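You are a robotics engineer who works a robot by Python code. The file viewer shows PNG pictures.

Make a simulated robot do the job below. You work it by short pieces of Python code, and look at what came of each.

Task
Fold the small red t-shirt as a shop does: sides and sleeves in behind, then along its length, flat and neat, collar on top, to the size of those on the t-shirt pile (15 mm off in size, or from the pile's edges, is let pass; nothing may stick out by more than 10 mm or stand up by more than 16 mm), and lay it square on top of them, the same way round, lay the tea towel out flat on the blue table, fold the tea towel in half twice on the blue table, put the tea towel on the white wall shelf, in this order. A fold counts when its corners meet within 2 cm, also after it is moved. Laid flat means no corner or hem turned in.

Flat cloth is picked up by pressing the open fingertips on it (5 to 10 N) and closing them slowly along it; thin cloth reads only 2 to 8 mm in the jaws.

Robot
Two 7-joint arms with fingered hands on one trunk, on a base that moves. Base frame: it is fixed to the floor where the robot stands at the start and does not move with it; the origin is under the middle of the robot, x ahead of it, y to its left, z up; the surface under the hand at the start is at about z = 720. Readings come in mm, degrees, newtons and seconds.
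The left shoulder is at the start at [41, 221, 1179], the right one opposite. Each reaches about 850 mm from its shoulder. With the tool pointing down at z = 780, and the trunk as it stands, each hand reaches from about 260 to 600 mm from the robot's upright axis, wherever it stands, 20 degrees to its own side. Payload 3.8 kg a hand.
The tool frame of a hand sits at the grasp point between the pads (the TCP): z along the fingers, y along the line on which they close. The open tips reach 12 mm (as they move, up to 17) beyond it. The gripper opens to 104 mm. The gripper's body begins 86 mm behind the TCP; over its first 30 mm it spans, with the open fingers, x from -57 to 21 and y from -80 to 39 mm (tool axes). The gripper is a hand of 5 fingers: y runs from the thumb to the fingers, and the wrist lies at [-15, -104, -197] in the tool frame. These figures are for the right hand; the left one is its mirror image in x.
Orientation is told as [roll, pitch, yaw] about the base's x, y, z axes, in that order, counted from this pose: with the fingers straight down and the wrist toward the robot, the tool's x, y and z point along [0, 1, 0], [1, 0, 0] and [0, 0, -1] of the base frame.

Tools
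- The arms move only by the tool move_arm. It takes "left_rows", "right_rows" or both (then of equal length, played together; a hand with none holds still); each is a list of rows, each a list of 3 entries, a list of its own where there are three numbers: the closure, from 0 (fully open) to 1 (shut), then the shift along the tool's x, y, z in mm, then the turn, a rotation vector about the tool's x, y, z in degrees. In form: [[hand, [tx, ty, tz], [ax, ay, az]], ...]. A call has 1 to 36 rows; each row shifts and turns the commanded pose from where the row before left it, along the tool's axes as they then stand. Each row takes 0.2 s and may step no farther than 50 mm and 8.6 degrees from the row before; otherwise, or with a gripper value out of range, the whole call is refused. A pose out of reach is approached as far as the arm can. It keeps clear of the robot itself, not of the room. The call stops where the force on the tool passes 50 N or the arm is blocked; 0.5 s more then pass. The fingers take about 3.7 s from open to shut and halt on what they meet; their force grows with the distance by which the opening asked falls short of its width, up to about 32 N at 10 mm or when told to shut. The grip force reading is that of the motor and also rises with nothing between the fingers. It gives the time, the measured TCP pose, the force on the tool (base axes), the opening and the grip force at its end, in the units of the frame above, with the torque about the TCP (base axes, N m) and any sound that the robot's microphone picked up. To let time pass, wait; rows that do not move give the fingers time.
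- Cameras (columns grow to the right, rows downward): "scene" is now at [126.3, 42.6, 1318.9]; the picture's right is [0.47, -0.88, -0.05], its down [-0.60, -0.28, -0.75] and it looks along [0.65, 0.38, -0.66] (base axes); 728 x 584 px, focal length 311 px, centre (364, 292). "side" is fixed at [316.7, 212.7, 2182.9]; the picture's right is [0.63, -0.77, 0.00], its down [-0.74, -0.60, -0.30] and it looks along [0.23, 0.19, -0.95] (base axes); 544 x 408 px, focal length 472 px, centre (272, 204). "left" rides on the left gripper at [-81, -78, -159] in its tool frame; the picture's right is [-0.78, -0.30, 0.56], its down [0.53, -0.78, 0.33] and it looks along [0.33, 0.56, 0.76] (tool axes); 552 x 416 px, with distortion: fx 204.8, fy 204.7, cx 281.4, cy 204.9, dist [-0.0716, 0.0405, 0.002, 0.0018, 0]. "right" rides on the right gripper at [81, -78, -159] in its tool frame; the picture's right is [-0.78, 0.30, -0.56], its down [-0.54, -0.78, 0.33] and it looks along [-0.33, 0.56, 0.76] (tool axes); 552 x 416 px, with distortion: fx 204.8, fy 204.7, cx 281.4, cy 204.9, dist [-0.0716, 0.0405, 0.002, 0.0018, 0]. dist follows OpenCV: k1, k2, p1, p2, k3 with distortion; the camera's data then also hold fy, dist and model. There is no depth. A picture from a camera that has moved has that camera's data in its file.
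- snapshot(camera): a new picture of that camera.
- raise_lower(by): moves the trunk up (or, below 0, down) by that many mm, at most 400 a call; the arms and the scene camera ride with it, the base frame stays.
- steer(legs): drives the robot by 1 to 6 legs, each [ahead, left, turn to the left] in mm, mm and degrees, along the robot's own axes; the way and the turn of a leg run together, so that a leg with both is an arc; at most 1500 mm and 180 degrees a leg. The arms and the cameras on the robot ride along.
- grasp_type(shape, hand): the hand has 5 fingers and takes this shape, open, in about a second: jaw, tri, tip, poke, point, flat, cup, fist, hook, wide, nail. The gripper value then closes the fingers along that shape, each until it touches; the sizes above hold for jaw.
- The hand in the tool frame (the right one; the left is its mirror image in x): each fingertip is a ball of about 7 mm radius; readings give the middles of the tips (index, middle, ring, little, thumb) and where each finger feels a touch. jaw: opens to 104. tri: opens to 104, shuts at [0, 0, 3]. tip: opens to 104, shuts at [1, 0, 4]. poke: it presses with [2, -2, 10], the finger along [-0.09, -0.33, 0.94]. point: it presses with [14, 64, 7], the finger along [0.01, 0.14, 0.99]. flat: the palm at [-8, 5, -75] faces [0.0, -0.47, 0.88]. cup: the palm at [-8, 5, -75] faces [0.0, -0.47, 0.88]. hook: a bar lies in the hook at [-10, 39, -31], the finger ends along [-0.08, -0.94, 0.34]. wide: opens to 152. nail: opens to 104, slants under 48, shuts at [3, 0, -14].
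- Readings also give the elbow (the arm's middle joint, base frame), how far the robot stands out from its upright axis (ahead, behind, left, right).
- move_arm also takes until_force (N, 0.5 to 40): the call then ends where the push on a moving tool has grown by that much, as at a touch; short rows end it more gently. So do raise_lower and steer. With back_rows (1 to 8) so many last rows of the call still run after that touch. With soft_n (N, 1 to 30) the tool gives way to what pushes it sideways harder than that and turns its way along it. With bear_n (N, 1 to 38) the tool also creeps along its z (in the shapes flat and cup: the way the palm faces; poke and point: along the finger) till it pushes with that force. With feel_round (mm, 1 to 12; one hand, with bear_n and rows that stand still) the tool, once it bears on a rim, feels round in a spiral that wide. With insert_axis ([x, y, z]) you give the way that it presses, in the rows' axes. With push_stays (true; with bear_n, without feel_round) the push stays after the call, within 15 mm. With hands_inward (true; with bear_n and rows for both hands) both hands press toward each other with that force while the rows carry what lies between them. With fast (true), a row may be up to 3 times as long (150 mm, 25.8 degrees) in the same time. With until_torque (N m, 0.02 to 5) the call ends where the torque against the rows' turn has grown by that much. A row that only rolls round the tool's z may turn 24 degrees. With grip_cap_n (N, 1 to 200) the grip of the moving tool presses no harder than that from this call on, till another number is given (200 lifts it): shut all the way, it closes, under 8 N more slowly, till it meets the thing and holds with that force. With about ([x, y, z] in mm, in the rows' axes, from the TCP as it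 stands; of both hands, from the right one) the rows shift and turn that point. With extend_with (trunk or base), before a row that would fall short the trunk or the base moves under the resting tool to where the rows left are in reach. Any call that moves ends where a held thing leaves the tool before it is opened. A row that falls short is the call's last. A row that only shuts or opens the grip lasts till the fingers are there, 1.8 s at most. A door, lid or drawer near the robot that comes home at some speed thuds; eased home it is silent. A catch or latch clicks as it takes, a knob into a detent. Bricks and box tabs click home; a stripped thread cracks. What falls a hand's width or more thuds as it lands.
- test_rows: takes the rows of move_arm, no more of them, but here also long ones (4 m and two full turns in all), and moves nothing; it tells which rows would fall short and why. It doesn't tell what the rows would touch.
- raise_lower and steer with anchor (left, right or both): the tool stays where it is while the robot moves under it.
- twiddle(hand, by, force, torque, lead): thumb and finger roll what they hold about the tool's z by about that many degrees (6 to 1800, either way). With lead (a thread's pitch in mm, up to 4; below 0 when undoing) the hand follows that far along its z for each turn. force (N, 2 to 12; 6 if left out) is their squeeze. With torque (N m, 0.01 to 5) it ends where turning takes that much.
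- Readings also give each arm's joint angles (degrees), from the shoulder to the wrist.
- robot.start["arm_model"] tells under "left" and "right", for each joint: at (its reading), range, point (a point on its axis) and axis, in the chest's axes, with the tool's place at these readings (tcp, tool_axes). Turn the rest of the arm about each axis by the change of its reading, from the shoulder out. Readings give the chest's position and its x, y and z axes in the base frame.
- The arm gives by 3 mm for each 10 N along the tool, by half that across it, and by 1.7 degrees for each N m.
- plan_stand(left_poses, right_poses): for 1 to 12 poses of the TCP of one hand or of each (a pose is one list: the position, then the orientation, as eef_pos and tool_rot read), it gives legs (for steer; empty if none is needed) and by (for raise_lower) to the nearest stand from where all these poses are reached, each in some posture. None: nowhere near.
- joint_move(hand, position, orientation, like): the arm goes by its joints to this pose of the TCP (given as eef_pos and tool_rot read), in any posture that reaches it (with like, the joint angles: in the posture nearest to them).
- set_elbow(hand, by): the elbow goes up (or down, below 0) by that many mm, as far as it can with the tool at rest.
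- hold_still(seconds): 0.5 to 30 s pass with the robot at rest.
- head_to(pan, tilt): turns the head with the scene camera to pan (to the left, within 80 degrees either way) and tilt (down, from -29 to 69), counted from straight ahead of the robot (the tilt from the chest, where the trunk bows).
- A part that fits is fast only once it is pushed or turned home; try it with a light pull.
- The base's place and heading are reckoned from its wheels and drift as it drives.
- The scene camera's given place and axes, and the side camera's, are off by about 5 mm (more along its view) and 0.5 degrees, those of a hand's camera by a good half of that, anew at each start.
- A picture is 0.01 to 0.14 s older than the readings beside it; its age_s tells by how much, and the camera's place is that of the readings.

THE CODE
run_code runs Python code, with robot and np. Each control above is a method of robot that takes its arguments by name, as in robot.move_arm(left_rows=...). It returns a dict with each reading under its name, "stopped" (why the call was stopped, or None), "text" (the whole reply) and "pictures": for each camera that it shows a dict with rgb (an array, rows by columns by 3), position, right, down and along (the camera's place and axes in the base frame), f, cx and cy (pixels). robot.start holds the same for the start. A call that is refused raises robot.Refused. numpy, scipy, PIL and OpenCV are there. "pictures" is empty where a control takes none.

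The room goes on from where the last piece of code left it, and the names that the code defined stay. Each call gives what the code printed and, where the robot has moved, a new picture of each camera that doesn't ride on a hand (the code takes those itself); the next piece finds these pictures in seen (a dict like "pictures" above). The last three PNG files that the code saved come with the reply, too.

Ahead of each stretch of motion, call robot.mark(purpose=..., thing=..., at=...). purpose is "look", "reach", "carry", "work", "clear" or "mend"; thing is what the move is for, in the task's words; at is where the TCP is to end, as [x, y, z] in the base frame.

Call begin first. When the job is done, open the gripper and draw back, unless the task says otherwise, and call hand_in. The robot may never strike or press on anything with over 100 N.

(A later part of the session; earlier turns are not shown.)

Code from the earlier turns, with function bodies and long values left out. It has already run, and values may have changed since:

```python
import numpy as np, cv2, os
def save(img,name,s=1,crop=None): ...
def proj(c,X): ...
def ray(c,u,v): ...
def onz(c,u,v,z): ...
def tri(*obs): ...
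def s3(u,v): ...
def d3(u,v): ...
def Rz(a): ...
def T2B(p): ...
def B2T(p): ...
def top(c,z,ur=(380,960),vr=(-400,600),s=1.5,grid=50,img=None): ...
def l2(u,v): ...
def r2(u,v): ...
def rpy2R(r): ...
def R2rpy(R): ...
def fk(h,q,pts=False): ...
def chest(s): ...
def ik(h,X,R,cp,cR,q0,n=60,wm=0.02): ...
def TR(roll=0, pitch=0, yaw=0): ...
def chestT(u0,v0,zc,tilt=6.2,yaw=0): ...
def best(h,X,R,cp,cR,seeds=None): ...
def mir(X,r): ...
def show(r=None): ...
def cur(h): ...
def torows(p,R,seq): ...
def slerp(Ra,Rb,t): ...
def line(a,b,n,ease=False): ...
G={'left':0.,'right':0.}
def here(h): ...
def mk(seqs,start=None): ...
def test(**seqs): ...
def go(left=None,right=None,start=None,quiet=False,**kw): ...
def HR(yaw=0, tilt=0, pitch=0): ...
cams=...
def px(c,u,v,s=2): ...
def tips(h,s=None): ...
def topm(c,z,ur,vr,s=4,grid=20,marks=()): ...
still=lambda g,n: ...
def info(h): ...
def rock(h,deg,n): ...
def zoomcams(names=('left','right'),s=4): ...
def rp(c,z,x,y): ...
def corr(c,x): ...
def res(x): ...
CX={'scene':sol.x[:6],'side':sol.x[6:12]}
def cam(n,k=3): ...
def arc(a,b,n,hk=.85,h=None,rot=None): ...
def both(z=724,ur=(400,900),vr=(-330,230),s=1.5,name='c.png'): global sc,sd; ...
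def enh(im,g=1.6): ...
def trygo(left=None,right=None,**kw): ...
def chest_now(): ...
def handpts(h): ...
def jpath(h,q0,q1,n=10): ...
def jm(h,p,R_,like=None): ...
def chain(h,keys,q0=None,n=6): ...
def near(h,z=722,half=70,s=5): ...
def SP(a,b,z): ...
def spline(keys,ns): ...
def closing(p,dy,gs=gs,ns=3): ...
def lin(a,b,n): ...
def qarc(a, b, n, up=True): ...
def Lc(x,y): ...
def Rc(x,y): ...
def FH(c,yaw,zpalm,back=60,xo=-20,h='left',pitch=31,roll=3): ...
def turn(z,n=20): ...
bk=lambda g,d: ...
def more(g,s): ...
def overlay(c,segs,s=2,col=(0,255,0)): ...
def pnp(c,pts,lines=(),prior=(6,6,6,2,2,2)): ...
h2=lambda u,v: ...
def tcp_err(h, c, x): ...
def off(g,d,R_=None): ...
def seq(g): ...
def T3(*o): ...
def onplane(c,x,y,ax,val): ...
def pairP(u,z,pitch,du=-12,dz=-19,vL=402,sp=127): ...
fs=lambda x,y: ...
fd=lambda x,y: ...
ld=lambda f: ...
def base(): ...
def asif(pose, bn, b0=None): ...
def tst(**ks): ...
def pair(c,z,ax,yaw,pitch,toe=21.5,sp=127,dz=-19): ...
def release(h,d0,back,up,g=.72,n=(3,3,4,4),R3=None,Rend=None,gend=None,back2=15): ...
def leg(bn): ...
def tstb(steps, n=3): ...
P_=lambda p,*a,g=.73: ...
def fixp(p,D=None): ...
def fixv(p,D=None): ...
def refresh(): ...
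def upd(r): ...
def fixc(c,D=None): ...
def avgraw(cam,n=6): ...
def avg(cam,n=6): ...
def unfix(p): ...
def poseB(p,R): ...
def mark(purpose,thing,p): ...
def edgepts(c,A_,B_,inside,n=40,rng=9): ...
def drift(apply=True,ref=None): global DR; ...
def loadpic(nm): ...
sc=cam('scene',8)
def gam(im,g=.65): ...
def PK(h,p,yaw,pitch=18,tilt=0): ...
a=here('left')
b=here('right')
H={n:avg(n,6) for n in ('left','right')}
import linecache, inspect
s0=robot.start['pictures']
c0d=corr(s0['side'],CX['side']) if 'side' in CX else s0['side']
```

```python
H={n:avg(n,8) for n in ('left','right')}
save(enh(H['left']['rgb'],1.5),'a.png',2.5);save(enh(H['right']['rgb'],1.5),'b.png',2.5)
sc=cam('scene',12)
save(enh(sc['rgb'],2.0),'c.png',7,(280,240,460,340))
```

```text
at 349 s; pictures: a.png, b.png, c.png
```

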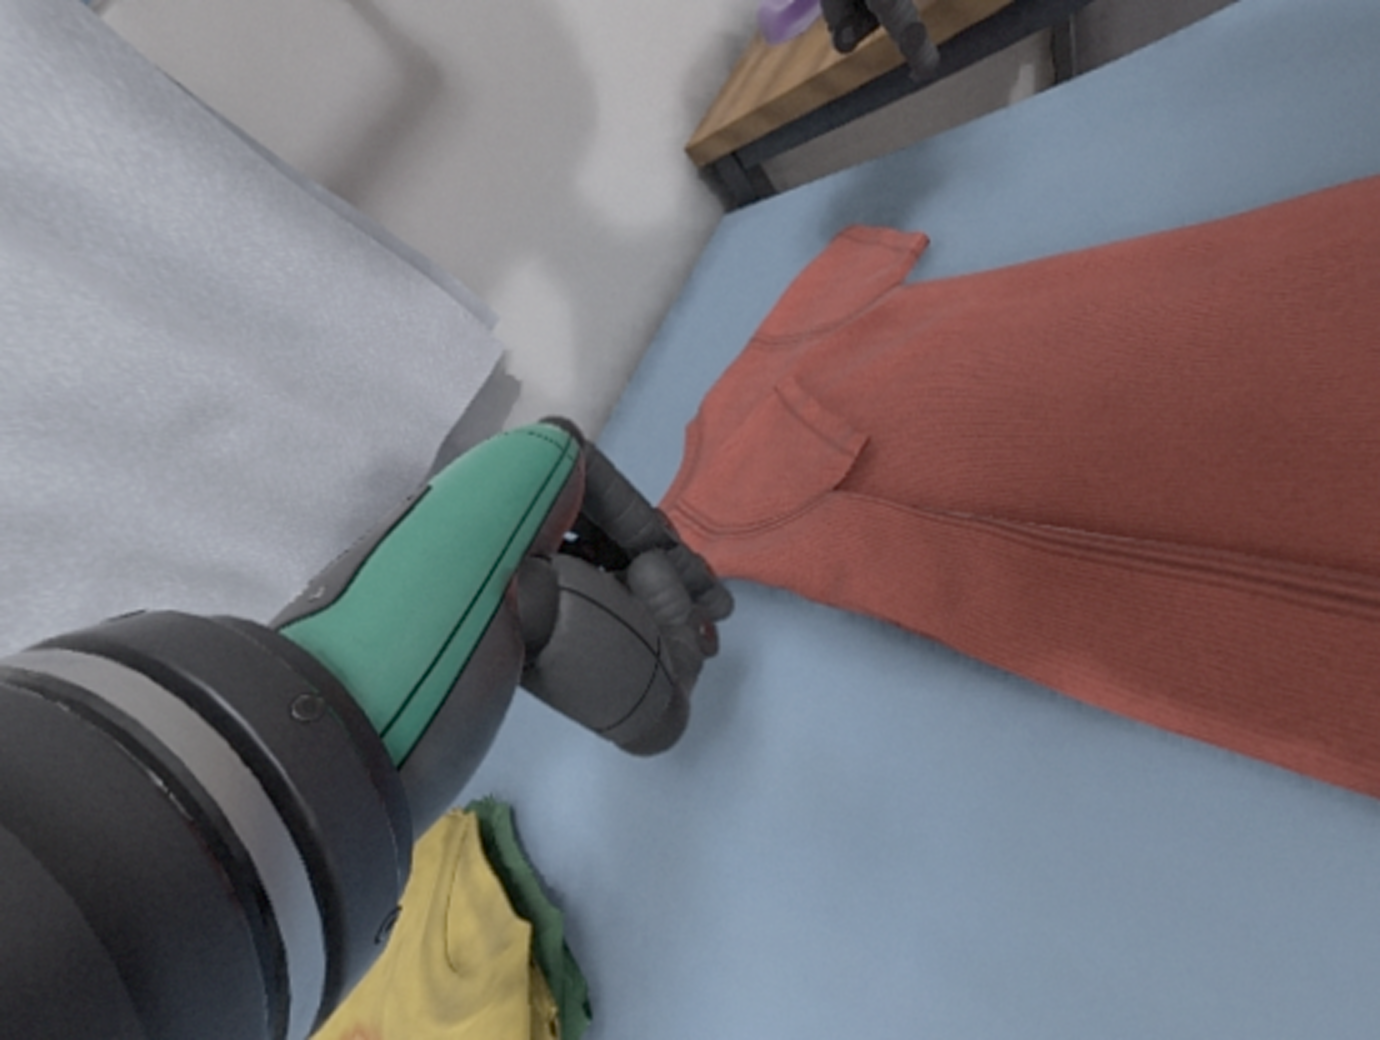

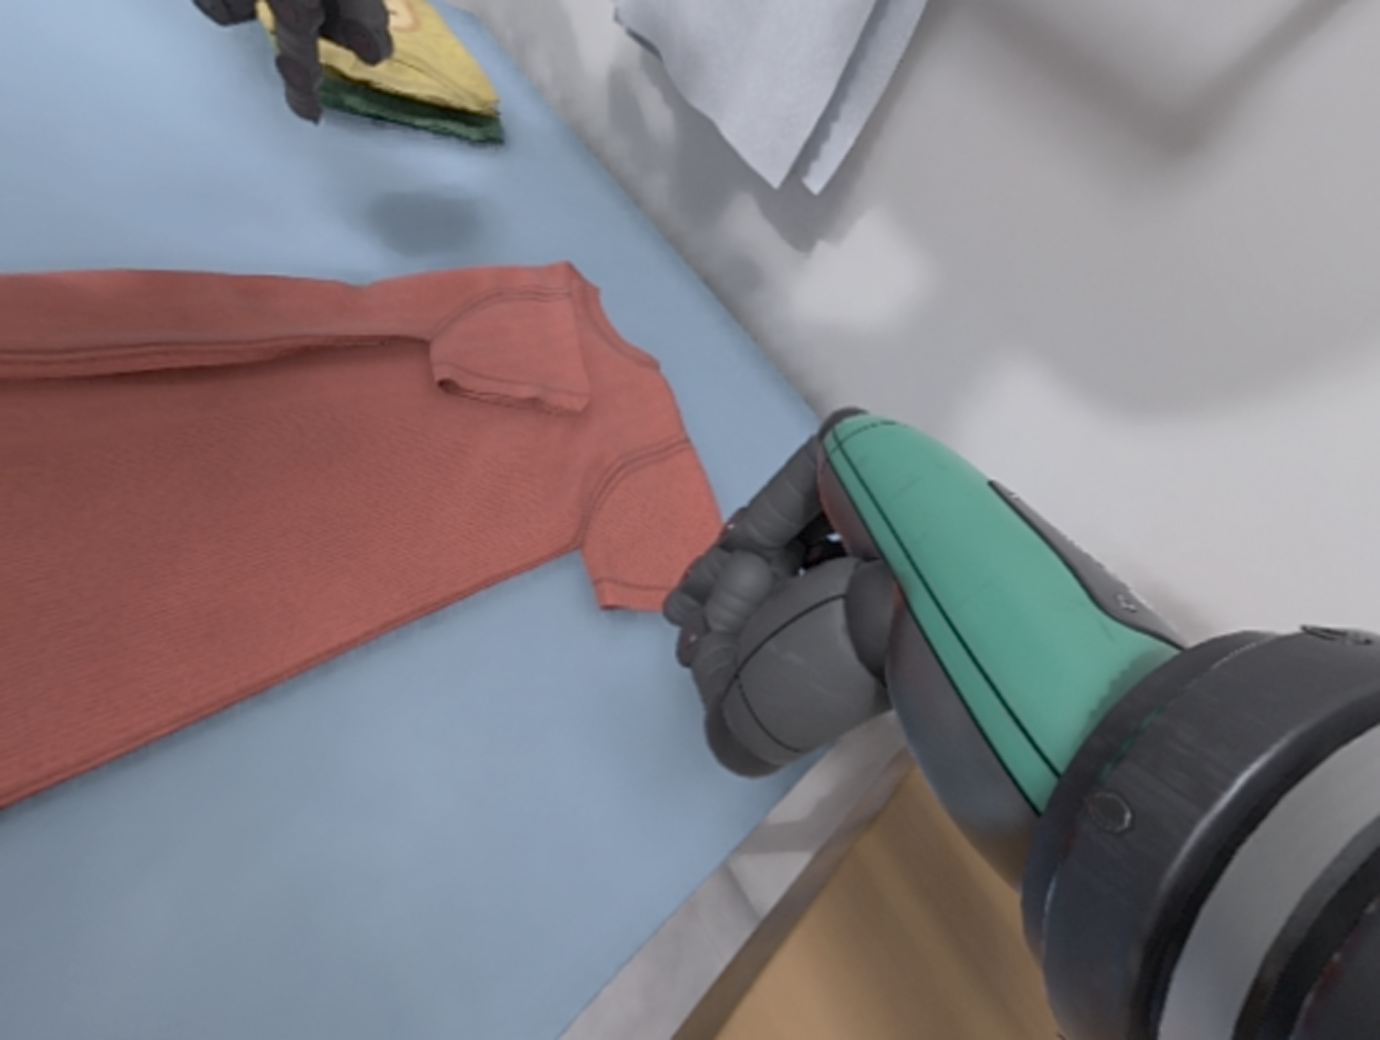

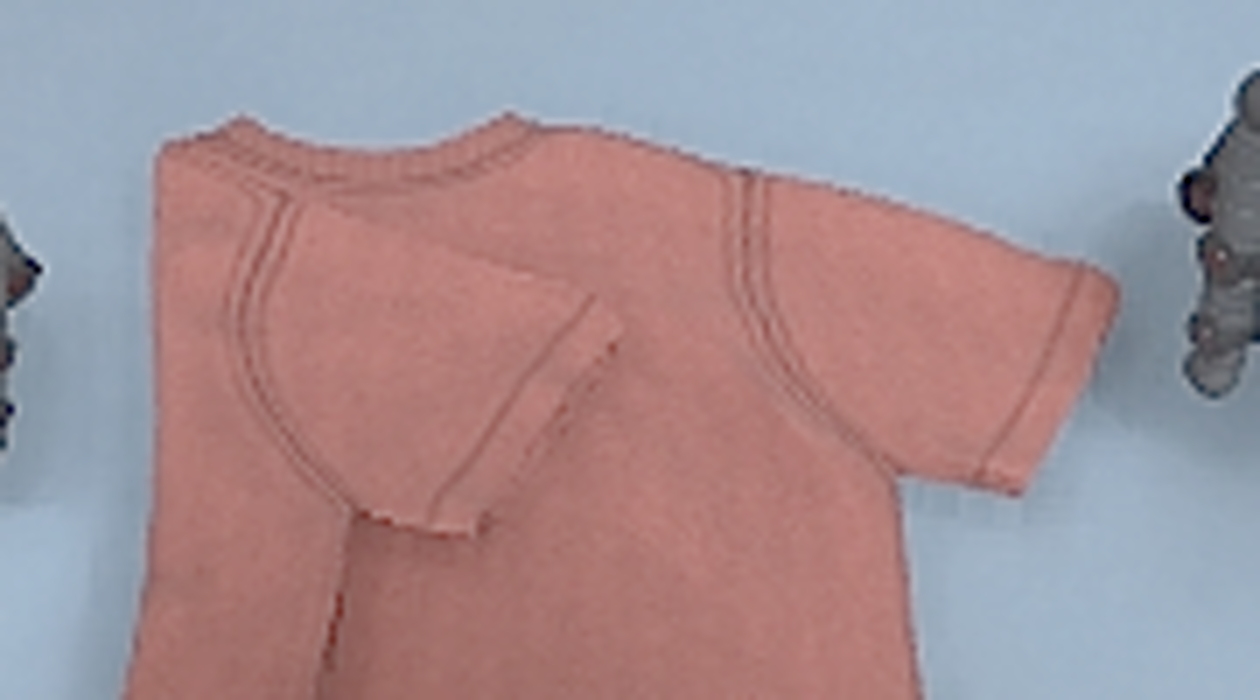

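```python
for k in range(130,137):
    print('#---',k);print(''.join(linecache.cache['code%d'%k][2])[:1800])
show()
```

```text
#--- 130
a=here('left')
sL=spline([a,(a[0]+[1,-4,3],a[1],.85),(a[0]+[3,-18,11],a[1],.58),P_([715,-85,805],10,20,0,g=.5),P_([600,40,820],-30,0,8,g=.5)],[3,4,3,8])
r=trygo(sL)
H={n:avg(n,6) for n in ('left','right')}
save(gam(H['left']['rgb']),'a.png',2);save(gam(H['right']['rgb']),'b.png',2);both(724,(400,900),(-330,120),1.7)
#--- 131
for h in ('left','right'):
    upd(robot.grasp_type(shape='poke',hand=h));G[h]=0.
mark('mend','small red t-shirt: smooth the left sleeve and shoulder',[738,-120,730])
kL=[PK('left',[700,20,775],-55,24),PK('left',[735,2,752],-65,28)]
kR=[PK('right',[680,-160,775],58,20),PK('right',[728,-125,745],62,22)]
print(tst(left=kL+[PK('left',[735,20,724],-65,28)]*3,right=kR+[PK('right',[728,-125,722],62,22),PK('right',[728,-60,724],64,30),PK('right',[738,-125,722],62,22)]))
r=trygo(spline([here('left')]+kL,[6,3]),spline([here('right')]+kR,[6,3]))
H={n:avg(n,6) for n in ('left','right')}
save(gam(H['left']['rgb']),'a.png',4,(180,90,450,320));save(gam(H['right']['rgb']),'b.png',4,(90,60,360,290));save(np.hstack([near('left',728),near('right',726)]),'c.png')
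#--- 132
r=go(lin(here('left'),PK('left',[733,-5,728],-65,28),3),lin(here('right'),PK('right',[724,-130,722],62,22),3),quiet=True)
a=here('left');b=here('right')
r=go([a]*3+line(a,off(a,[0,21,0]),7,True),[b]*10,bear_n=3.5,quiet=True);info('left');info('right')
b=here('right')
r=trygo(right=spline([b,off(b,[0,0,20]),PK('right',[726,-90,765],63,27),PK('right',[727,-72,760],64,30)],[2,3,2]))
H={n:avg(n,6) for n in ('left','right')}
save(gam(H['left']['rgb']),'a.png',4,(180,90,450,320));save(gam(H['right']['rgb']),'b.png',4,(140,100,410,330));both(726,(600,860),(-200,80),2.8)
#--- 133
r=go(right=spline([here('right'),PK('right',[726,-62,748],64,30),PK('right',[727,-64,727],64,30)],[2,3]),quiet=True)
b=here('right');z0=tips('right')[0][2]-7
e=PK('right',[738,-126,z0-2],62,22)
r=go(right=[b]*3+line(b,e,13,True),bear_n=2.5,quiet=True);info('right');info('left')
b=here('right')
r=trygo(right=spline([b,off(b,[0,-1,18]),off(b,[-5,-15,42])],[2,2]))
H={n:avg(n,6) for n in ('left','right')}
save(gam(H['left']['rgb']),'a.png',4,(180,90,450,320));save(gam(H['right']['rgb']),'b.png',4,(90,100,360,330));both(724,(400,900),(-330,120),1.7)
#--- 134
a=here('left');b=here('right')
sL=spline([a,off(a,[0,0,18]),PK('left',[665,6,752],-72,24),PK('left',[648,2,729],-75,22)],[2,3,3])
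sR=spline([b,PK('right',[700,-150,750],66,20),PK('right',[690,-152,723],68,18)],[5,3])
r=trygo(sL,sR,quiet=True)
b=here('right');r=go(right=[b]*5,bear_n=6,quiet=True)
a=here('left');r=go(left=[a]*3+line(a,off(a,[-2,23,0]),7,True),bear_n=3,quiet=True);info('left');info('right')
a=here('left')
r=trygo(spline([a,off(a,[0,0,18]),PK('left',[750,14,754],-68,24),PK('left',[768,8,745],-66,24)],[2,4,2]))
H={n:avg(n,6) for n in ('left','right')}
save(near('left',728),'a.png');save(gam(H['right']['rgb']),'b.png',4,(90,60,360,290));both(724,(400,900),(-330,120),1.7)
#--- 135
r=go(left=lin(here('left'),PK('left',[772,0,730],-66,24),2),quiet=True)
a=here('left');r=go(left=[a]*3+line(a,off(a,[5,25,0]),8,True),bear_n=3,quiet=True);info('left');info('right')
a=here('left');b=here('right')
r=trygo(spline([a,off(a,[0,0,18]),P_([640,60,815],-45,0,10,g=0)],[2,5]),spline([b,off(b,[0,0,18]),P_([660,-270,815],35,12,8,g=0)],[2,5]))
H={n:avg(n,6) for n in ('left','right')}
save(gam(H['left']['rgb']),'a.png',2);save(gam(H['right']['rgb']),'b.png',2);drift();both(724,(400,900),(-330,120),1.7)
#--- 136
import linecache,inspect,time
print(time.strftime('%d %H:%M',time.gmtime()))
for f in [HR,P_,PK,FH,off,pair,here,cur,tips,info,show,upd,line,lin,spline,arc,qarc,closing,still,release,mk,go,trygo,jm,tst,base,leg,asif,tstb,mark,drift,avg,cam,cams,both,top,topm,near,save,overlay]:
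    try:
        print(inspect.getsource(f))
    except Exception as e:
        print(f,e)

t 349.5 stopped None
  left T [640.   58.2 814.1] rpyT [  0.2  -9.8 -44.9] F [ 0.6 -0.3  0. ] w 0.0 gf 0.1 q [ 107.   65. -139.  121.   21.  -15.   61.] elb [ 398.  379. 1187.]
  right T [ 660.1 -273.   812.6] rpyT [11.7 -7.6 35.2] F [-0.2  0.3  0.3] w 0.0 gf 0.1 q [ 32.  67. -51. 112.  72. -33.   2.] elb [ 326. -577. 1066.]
at 349 s; pictures: none, as the robot has not moved
```

```python
mark('mend','small red t-shirt: draw the collar end straight',[805,-95,730])
a=here('left');b=here('right')
sL=spline([a,PK('left',[638,-35,760],-58,18),PK('left',[636,-48,728],-60,18)],[5,4])
sR=spline([b,PK('right',[775,-105,765],45,22),PK('right',[784,-88,724],46,24)],[6,3])
r=trygo(sL,sR,quiet=True)
if r:
    a=here('left');r=go(left=[a]*5,bear_n=5,quiet=True);info('left')
    b=here('right');r=go(right=[b]*3+line(b,off(b,[19,-13,0]),8,True),bear_n=2.5,quiet=True);info('right');info('left');show()
    H={n:avg(n,6) for n in ('left','right')}
    save(gam(H['left']['rgb']),'a.png',2);save(gam(H['right']['rgb']),'b.png',2);both(724,(400,900),(-330,120),1.7)
```

```text
left Ftool [-0.7  1.2 -5.1] Mtool [ 0.052 -0.03  -0.01 ] tips [[-2.3, 0.7, 3.3], [-6.6, -2.8, -41.4]] tipz [730.4 771.8] touch None
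  right Ftool [ 0.7  0.3 -2.7] Mtool [ 0.01  -0.041  0.026] tips [[2.0, 0.2, 2.0], [7.0, -3.0, -41.2]] tipz [725.4 763.5] touch None
  left Ftool [-0.   2.2 -3.8] Mtool [ 0.053 -0.049  0.005] tips [[-2.3, 0.7, 3.3], [-6.6, -2.8, -41.4]] tipz [730.3 771.7] touch None
t 355.9 stopped None
  left T [639.7 -46.4 733.2] rpyT [ -0.2 -18.  -59.7] F [ 0.5 -0.8  4.3] w 0.0 gf 0.0 q [  68.   51. -108.  103.    4.   -5.   58.] elb [ 434.  332. 1077.]
  right T [ 804.8 -101.6  727.1] rpyT [  0.1 -24.2  46.2] F [-1.1 -0.1  2.6] w 0.0 gf 0.1 q [ 51.  26. -73.  67.  81. -10. -29.] elb [ 450. -420.  991.]
at 356 s; pictures: scene, side, a.png, b.png, c.png
```

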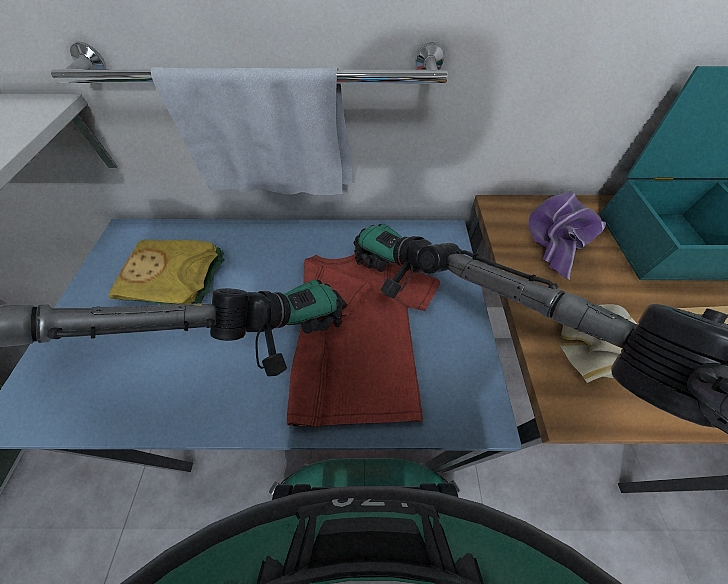

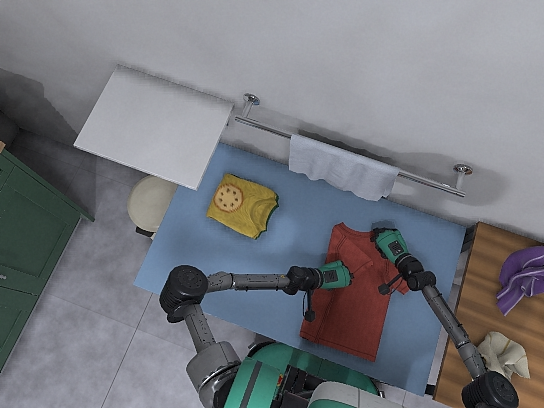

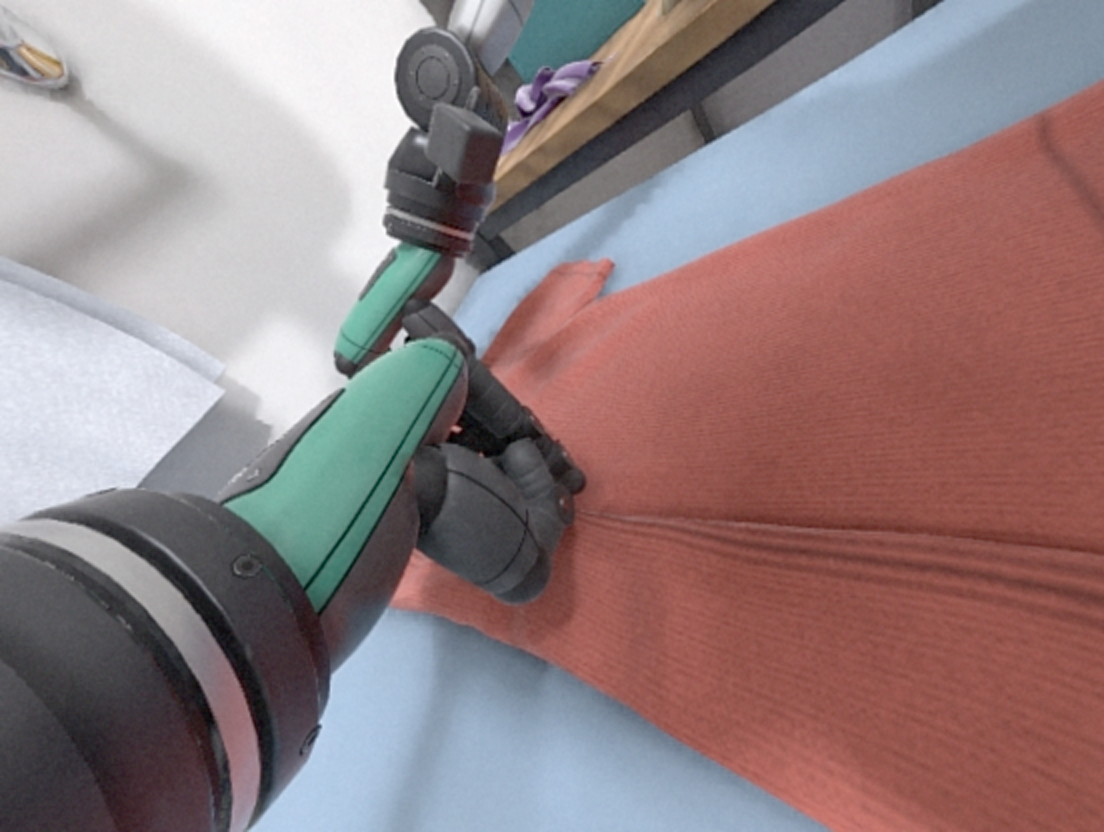

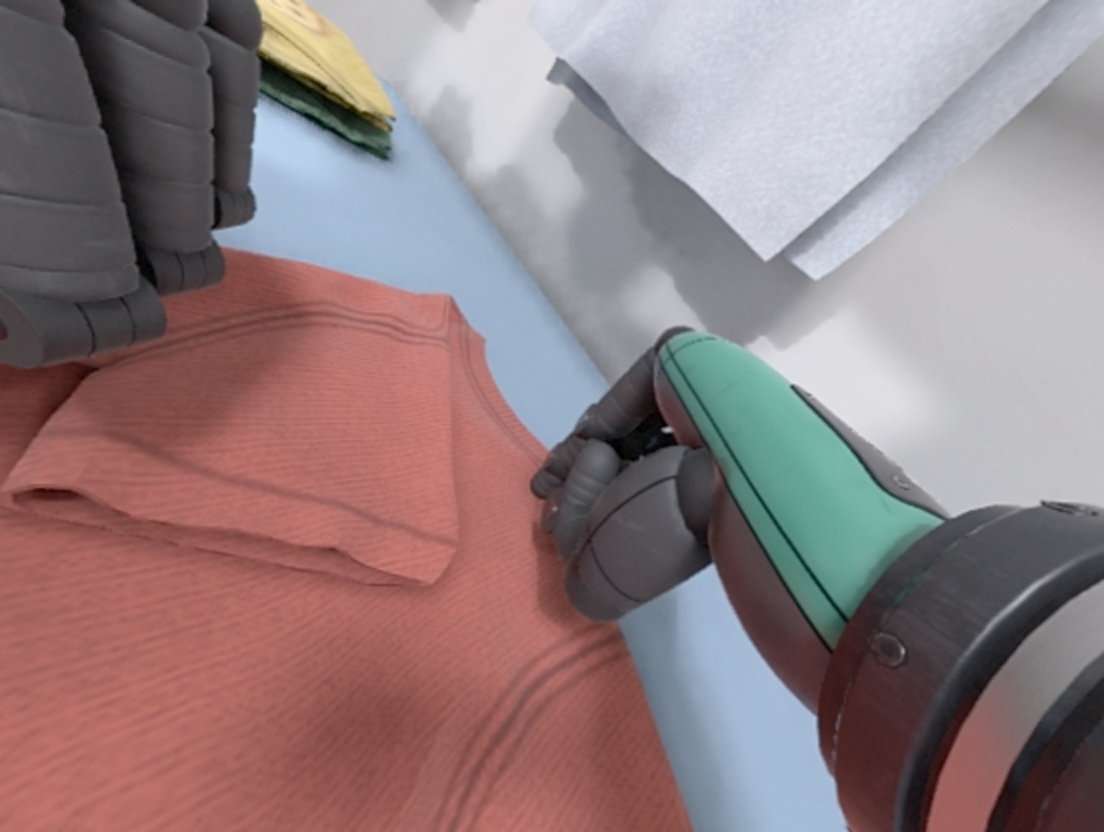

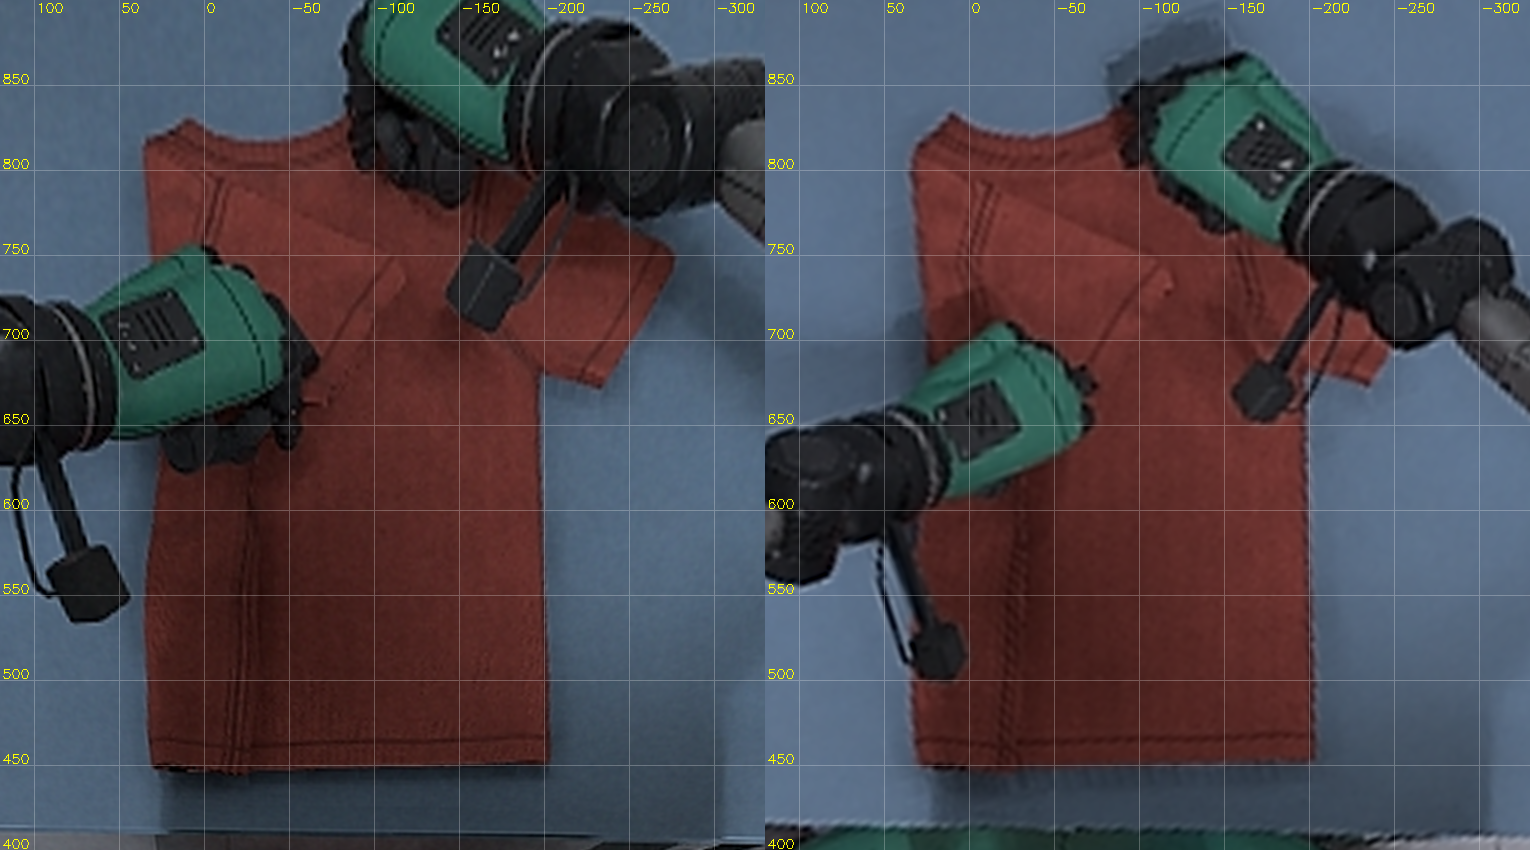

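```python
a=here('left');b=here('right')
gL=P_([480,-188,733],-17,38,-1.5,g=0);gR=P_([716,-243,731],-28,36,-2,g=0)
eL=P_([480,-86,744],0,-48,0,g=0);eR=P_([716,-30,745],20,-42,0,g=0)
uL=P_([560,-100,800],-35,15,5,g=0);uR=P_([740,-200,810],10,20,5,g=0)
print(tst(left=[off(a,[0,0,20]),uL,gL,P_([480,-137,780],-8,-5,g=0),eL],right=[off(b,[0,0,20]),uR,gR,P_([716,-137,820],-4,-3,g=0),eR]))
cp,cR=chest_now()
chain('left',[a,uL,gL,eL]);chain('right',[b,uR,gR,eR])
```

```text
every row is in reach
   [640. -46. 733.] [  68.   51. -108.  103.    7.   -4.   55.] err 0 margin 39
   [ 560. -100.  800.] [ 40.  35. -81. 128.  -2. -80.  48.] err 0 margin 16
   [ 480. -188.  733.] [ -3. -12. -66.  88. -63. -91.  32.] err 0 margin 11
   [480. -86. 744.] [-23.  41. -35. 124.   1. -20.  73.] err 0 margin 20
   [ 805. -102.  727.] [ 50.  25. -72.  66.  81. -11. -30.] err 0 margin 48
   [ 740. -200.  810.] [ 31.  40. -42. 102.  39. -48.  38.] err 0 margin 42
   [ 716. -243.  731.] [  5.  30. -26. 103.   8. -43.  77.] err 0 margin 41
   [716. -30. 745.] [ 44. -10. -75.  61. -19. -84.  38.] err 0 margin 13
at 356 s; pictures: scene, side
```

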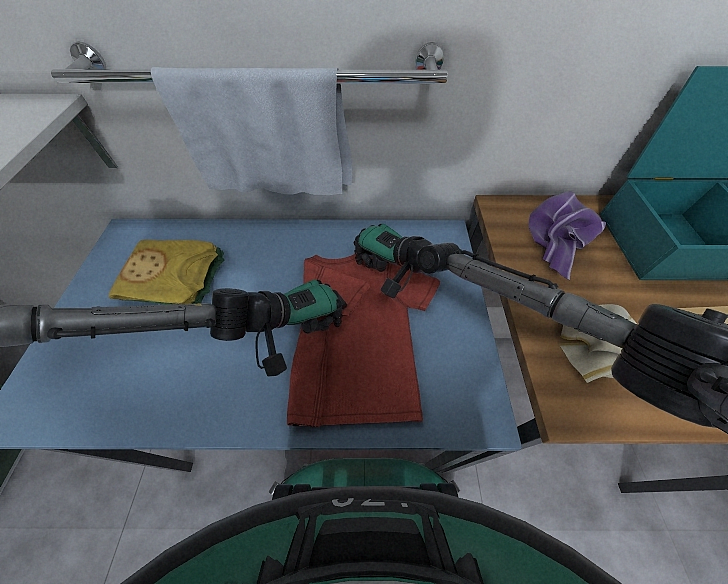

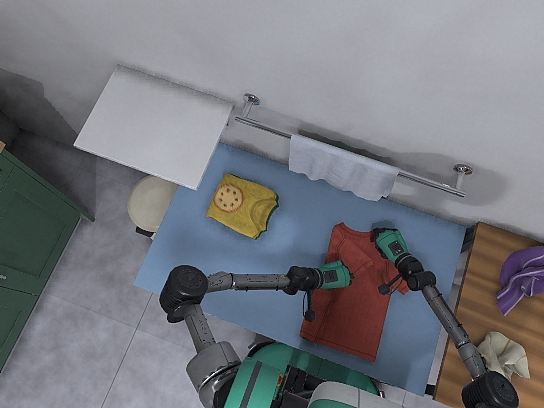

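```python
mark('reach','small red t-shirt: right side edge and sleeve',[716,-243,731])
r=trygo(spline([a,off(a,[0,0,20]),uL],[2,6]),spline([b,off(b,[0,0,20]),uR],[2,6]),quiet=True)
for h in ('left','right'):
    upd(robot.grasp_type(shape='tip',hand=h));G[h]=0.
both(724,(400,900),(-330,120),1.7);show()
```

```text
t 359.8 stopped None
  left T [560.1 -99.7 797.2] rpyT [ 15.1  -4.9 -34.9] F [ 0.1  0.2 -0.1] w 104.1 gf 0.1 q [  66.   34. -105.  127.    6.  -79.   68.] elb [ 475.  260. 1046.]
  right T [ 739.7 -200.3  808.8] rpyT [19.9 -5.  10.1] F [-0.8  0.5  0.4] w 94.0 gf 0.1 q [ 31.  41. -43. 102.  39. -48.  38.] elb [ 369. -494.  979.]
at 360 s; pictures: scene, side, c.png
```

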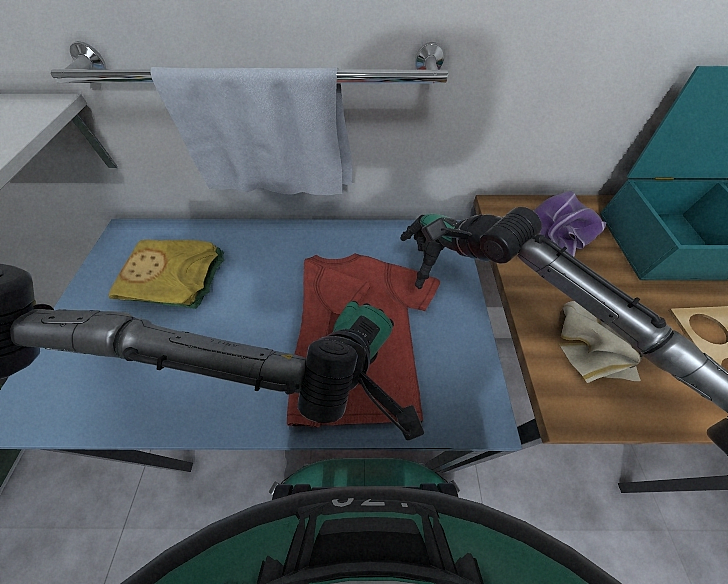

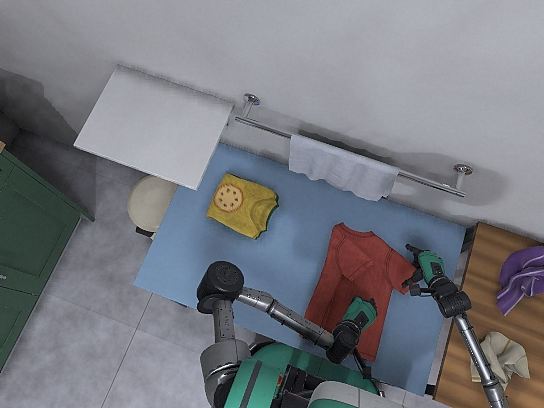

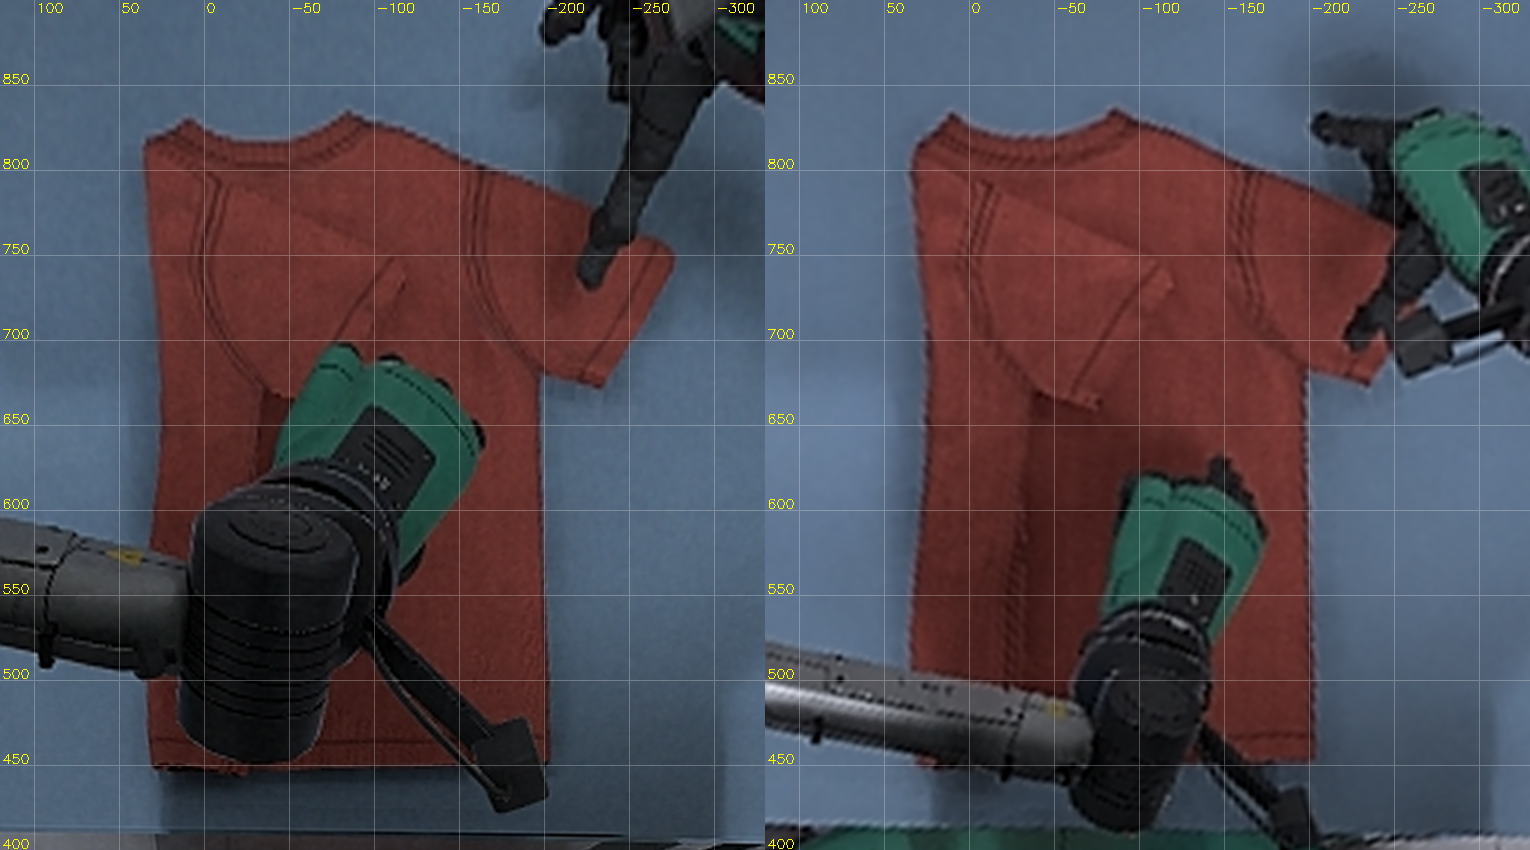

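```python
a=here('left');b=here('right')
pL=P_([479,-190,743],-17,38,-1.5,g=.75);pR=P_([714,-247,742],-28,36,-2,g=.75)
sL=spline([a,P_([490,-172,775],-20,33,0,g=.7),pL],[10,4]);sR=spline([b,P_([718,-244,775],-24,34,-1,g=.7),pR],[10,4])
r=trygo(sL,sR)
if r:
    H=cams();save(np.hstack([near('left'),near('right')]),'c.png')
```

```text
t 363.3 stopped None
  left T [ 478.8 -190.   743.1] rpyT [ 37.9   1.3 -17. ] F [ 0.3  0.3 -0.2] w 24.2 gf 0.1 q [  56.  -12. -114.   89.   15. -115.   79.] elb [460.  34. 992.]
  right T [ 714.4 -246.9  742.1] rpyT [ 35.9   2.  -28. ] F [-0.3  0.7  0.3] w 22.6 gf 0.0 q [  6.  33. -28. 105.   8. -44.  81.] elb [ 278. -468.  930.]
at 363 s; pictures: scene, side, a.png, b.png, c.png
```

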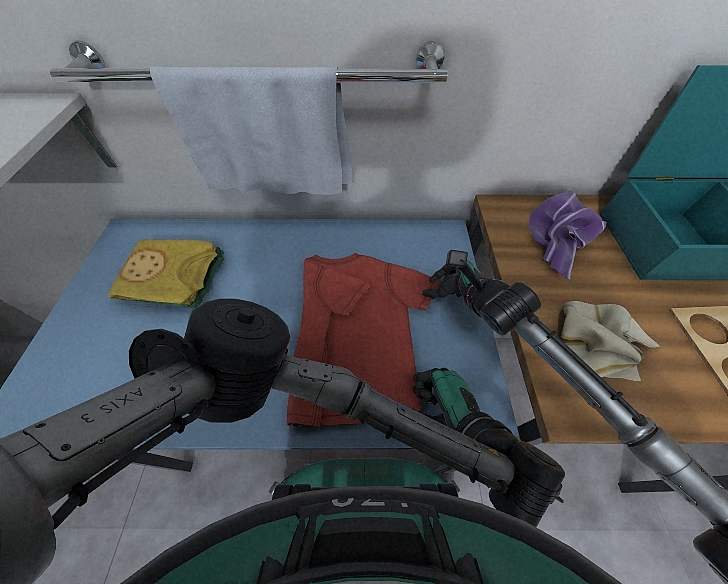

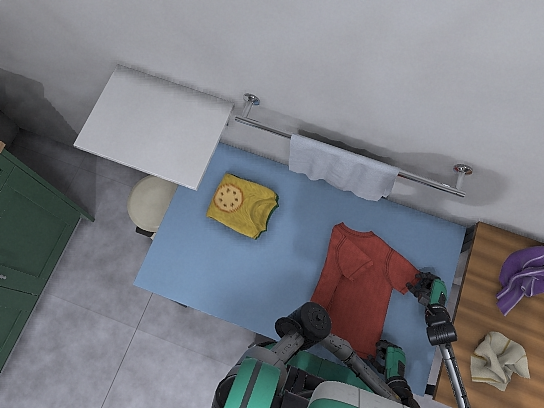

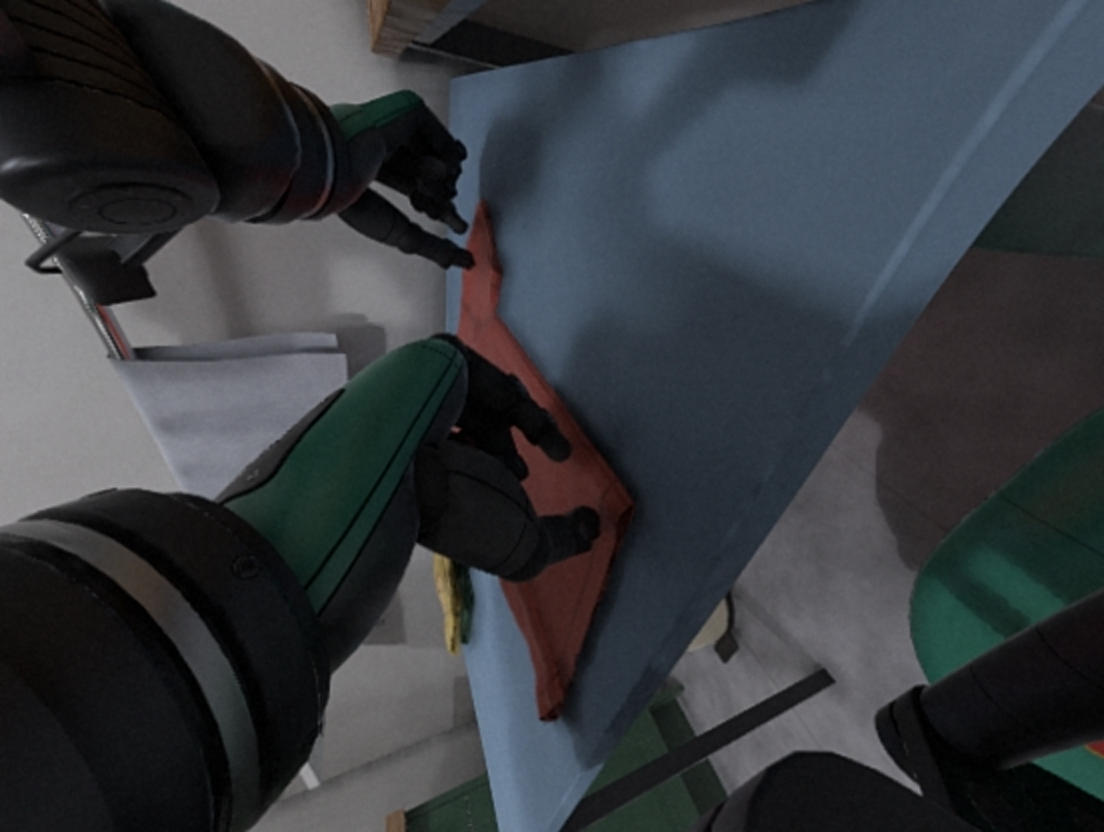

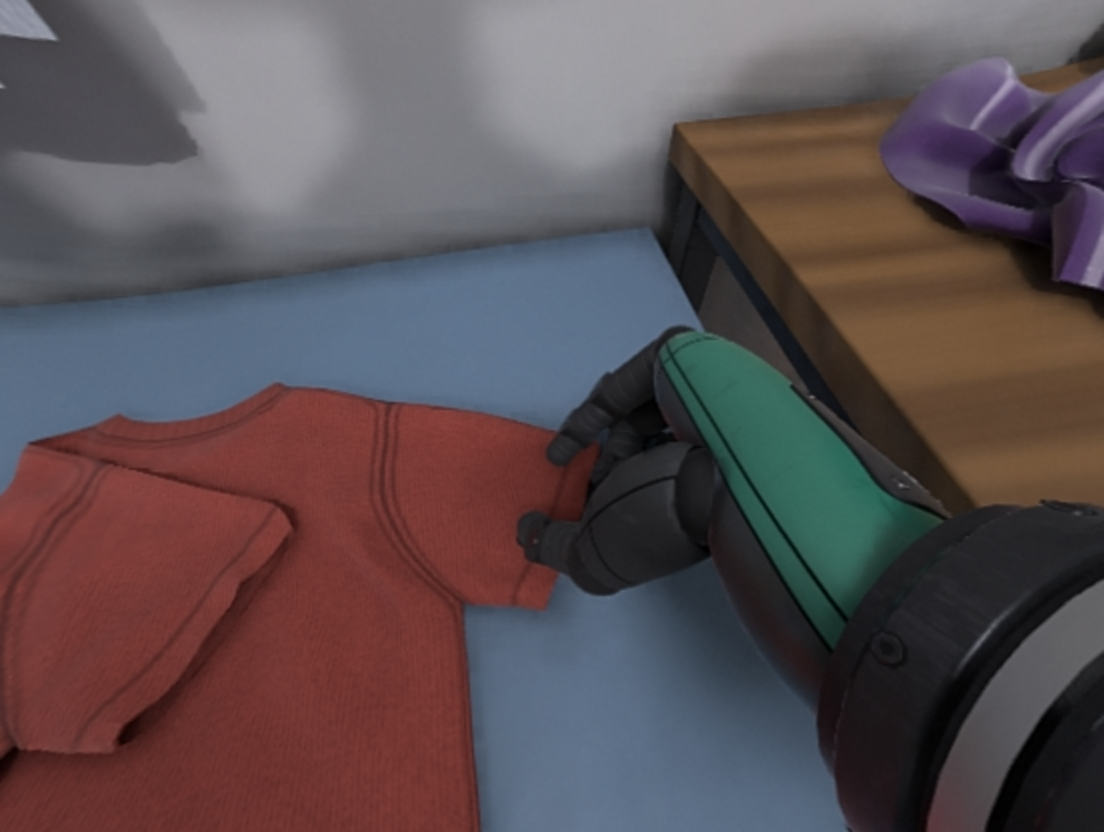

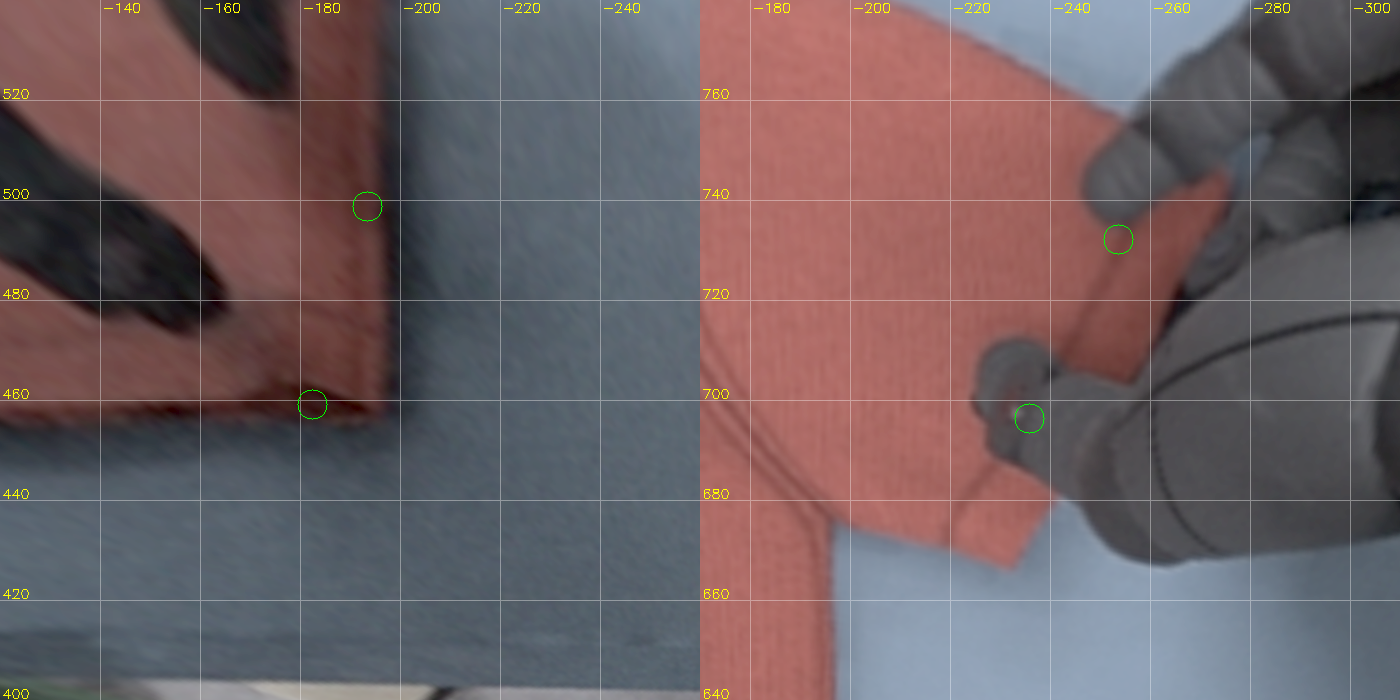

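```python
a=here('left');b=here('right')
pL=(a[0]+[5,2,-7],a[1],.75);pR=(b[0]+[-1,-2,-8],b[1],.75)
eL=P_([484,-88,744],2,-48,0,g=1);eR=P_([714,-28,745],20,-42,0,g=1)
t=robot.test_rows(**mk(dict(left=[pL]+arc(pL,eL,20,.75),right=[pR]+arc(pR,eR,20,.75))))['text'];print(t[:300])
if t.startswith('every'):
    r=go(lin(a,pL,2)+[pL]*5+closing(pL,4,gs=[.8,.84,.88,.92,.96,1]),lin(b,pR,2)+[pR]*5+closing(pR,0,gs=[.8,.84,.88,.92,.96,1]),bear_n=6);info('left');info('right')
    H=zoomcams();both()
```

```text
every row is in reach
left fingertips at the last pose, as now bent (base frame): [[510.0, 90.0, 742.0], [471.0, 122.0, 769.0], [462.0, 136.0, 763.0], [457.0, 148.0, 759.0], [471.0, 76.0, 742.0]]
right fingertips at the last pose, as now bent (base frame): [[703.0, 230.0, 743.0], [667.0, 235.0, 787.
t 368.2 stopped None
  left T [ 488.1 -185.5  733. ] rpyT [ 37.9   1.  -17. ] F [-0.8  0.3  8.5] w 8.2 gf 31.9 q [  56.  -11. -114.   88.   14. -113.   79.] elb [461.  40. 990.]
  right T [ 718.2 -238.8  723.5] rpyT [ 36.1   1.8 -27.9] F [-1.4  1.4  7.2] w 5.9 gf 32.3 q [  7.  31. -28. 101.   6. -42.  80.] elb [ 281. -455.  923.]
  left Ftool [ 5.2 -0.9 -6.7] Mtool [-0.08  -0.073 -0.023] tips [[-0.3, 8.6, 1.8], [-0.9, -4.9, 0.3]] tipz [731.2 732.3] touch [[-4.0, 8.7, 11.3], None, None, None, None]
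  right Ftool [ 4.7 -2.1 -5.4] Mtool [-0.067 -0.024  0.051] tips [[1.4, 5.1, 2.8], [2.3, -7.9, 1.9]] tipz [721.9 723.6] touch [None, None, None, None, [-3.4, -9.7, 9.7]]
at 368 s; pictures: scene, side, a.png, b.png, c.png
```

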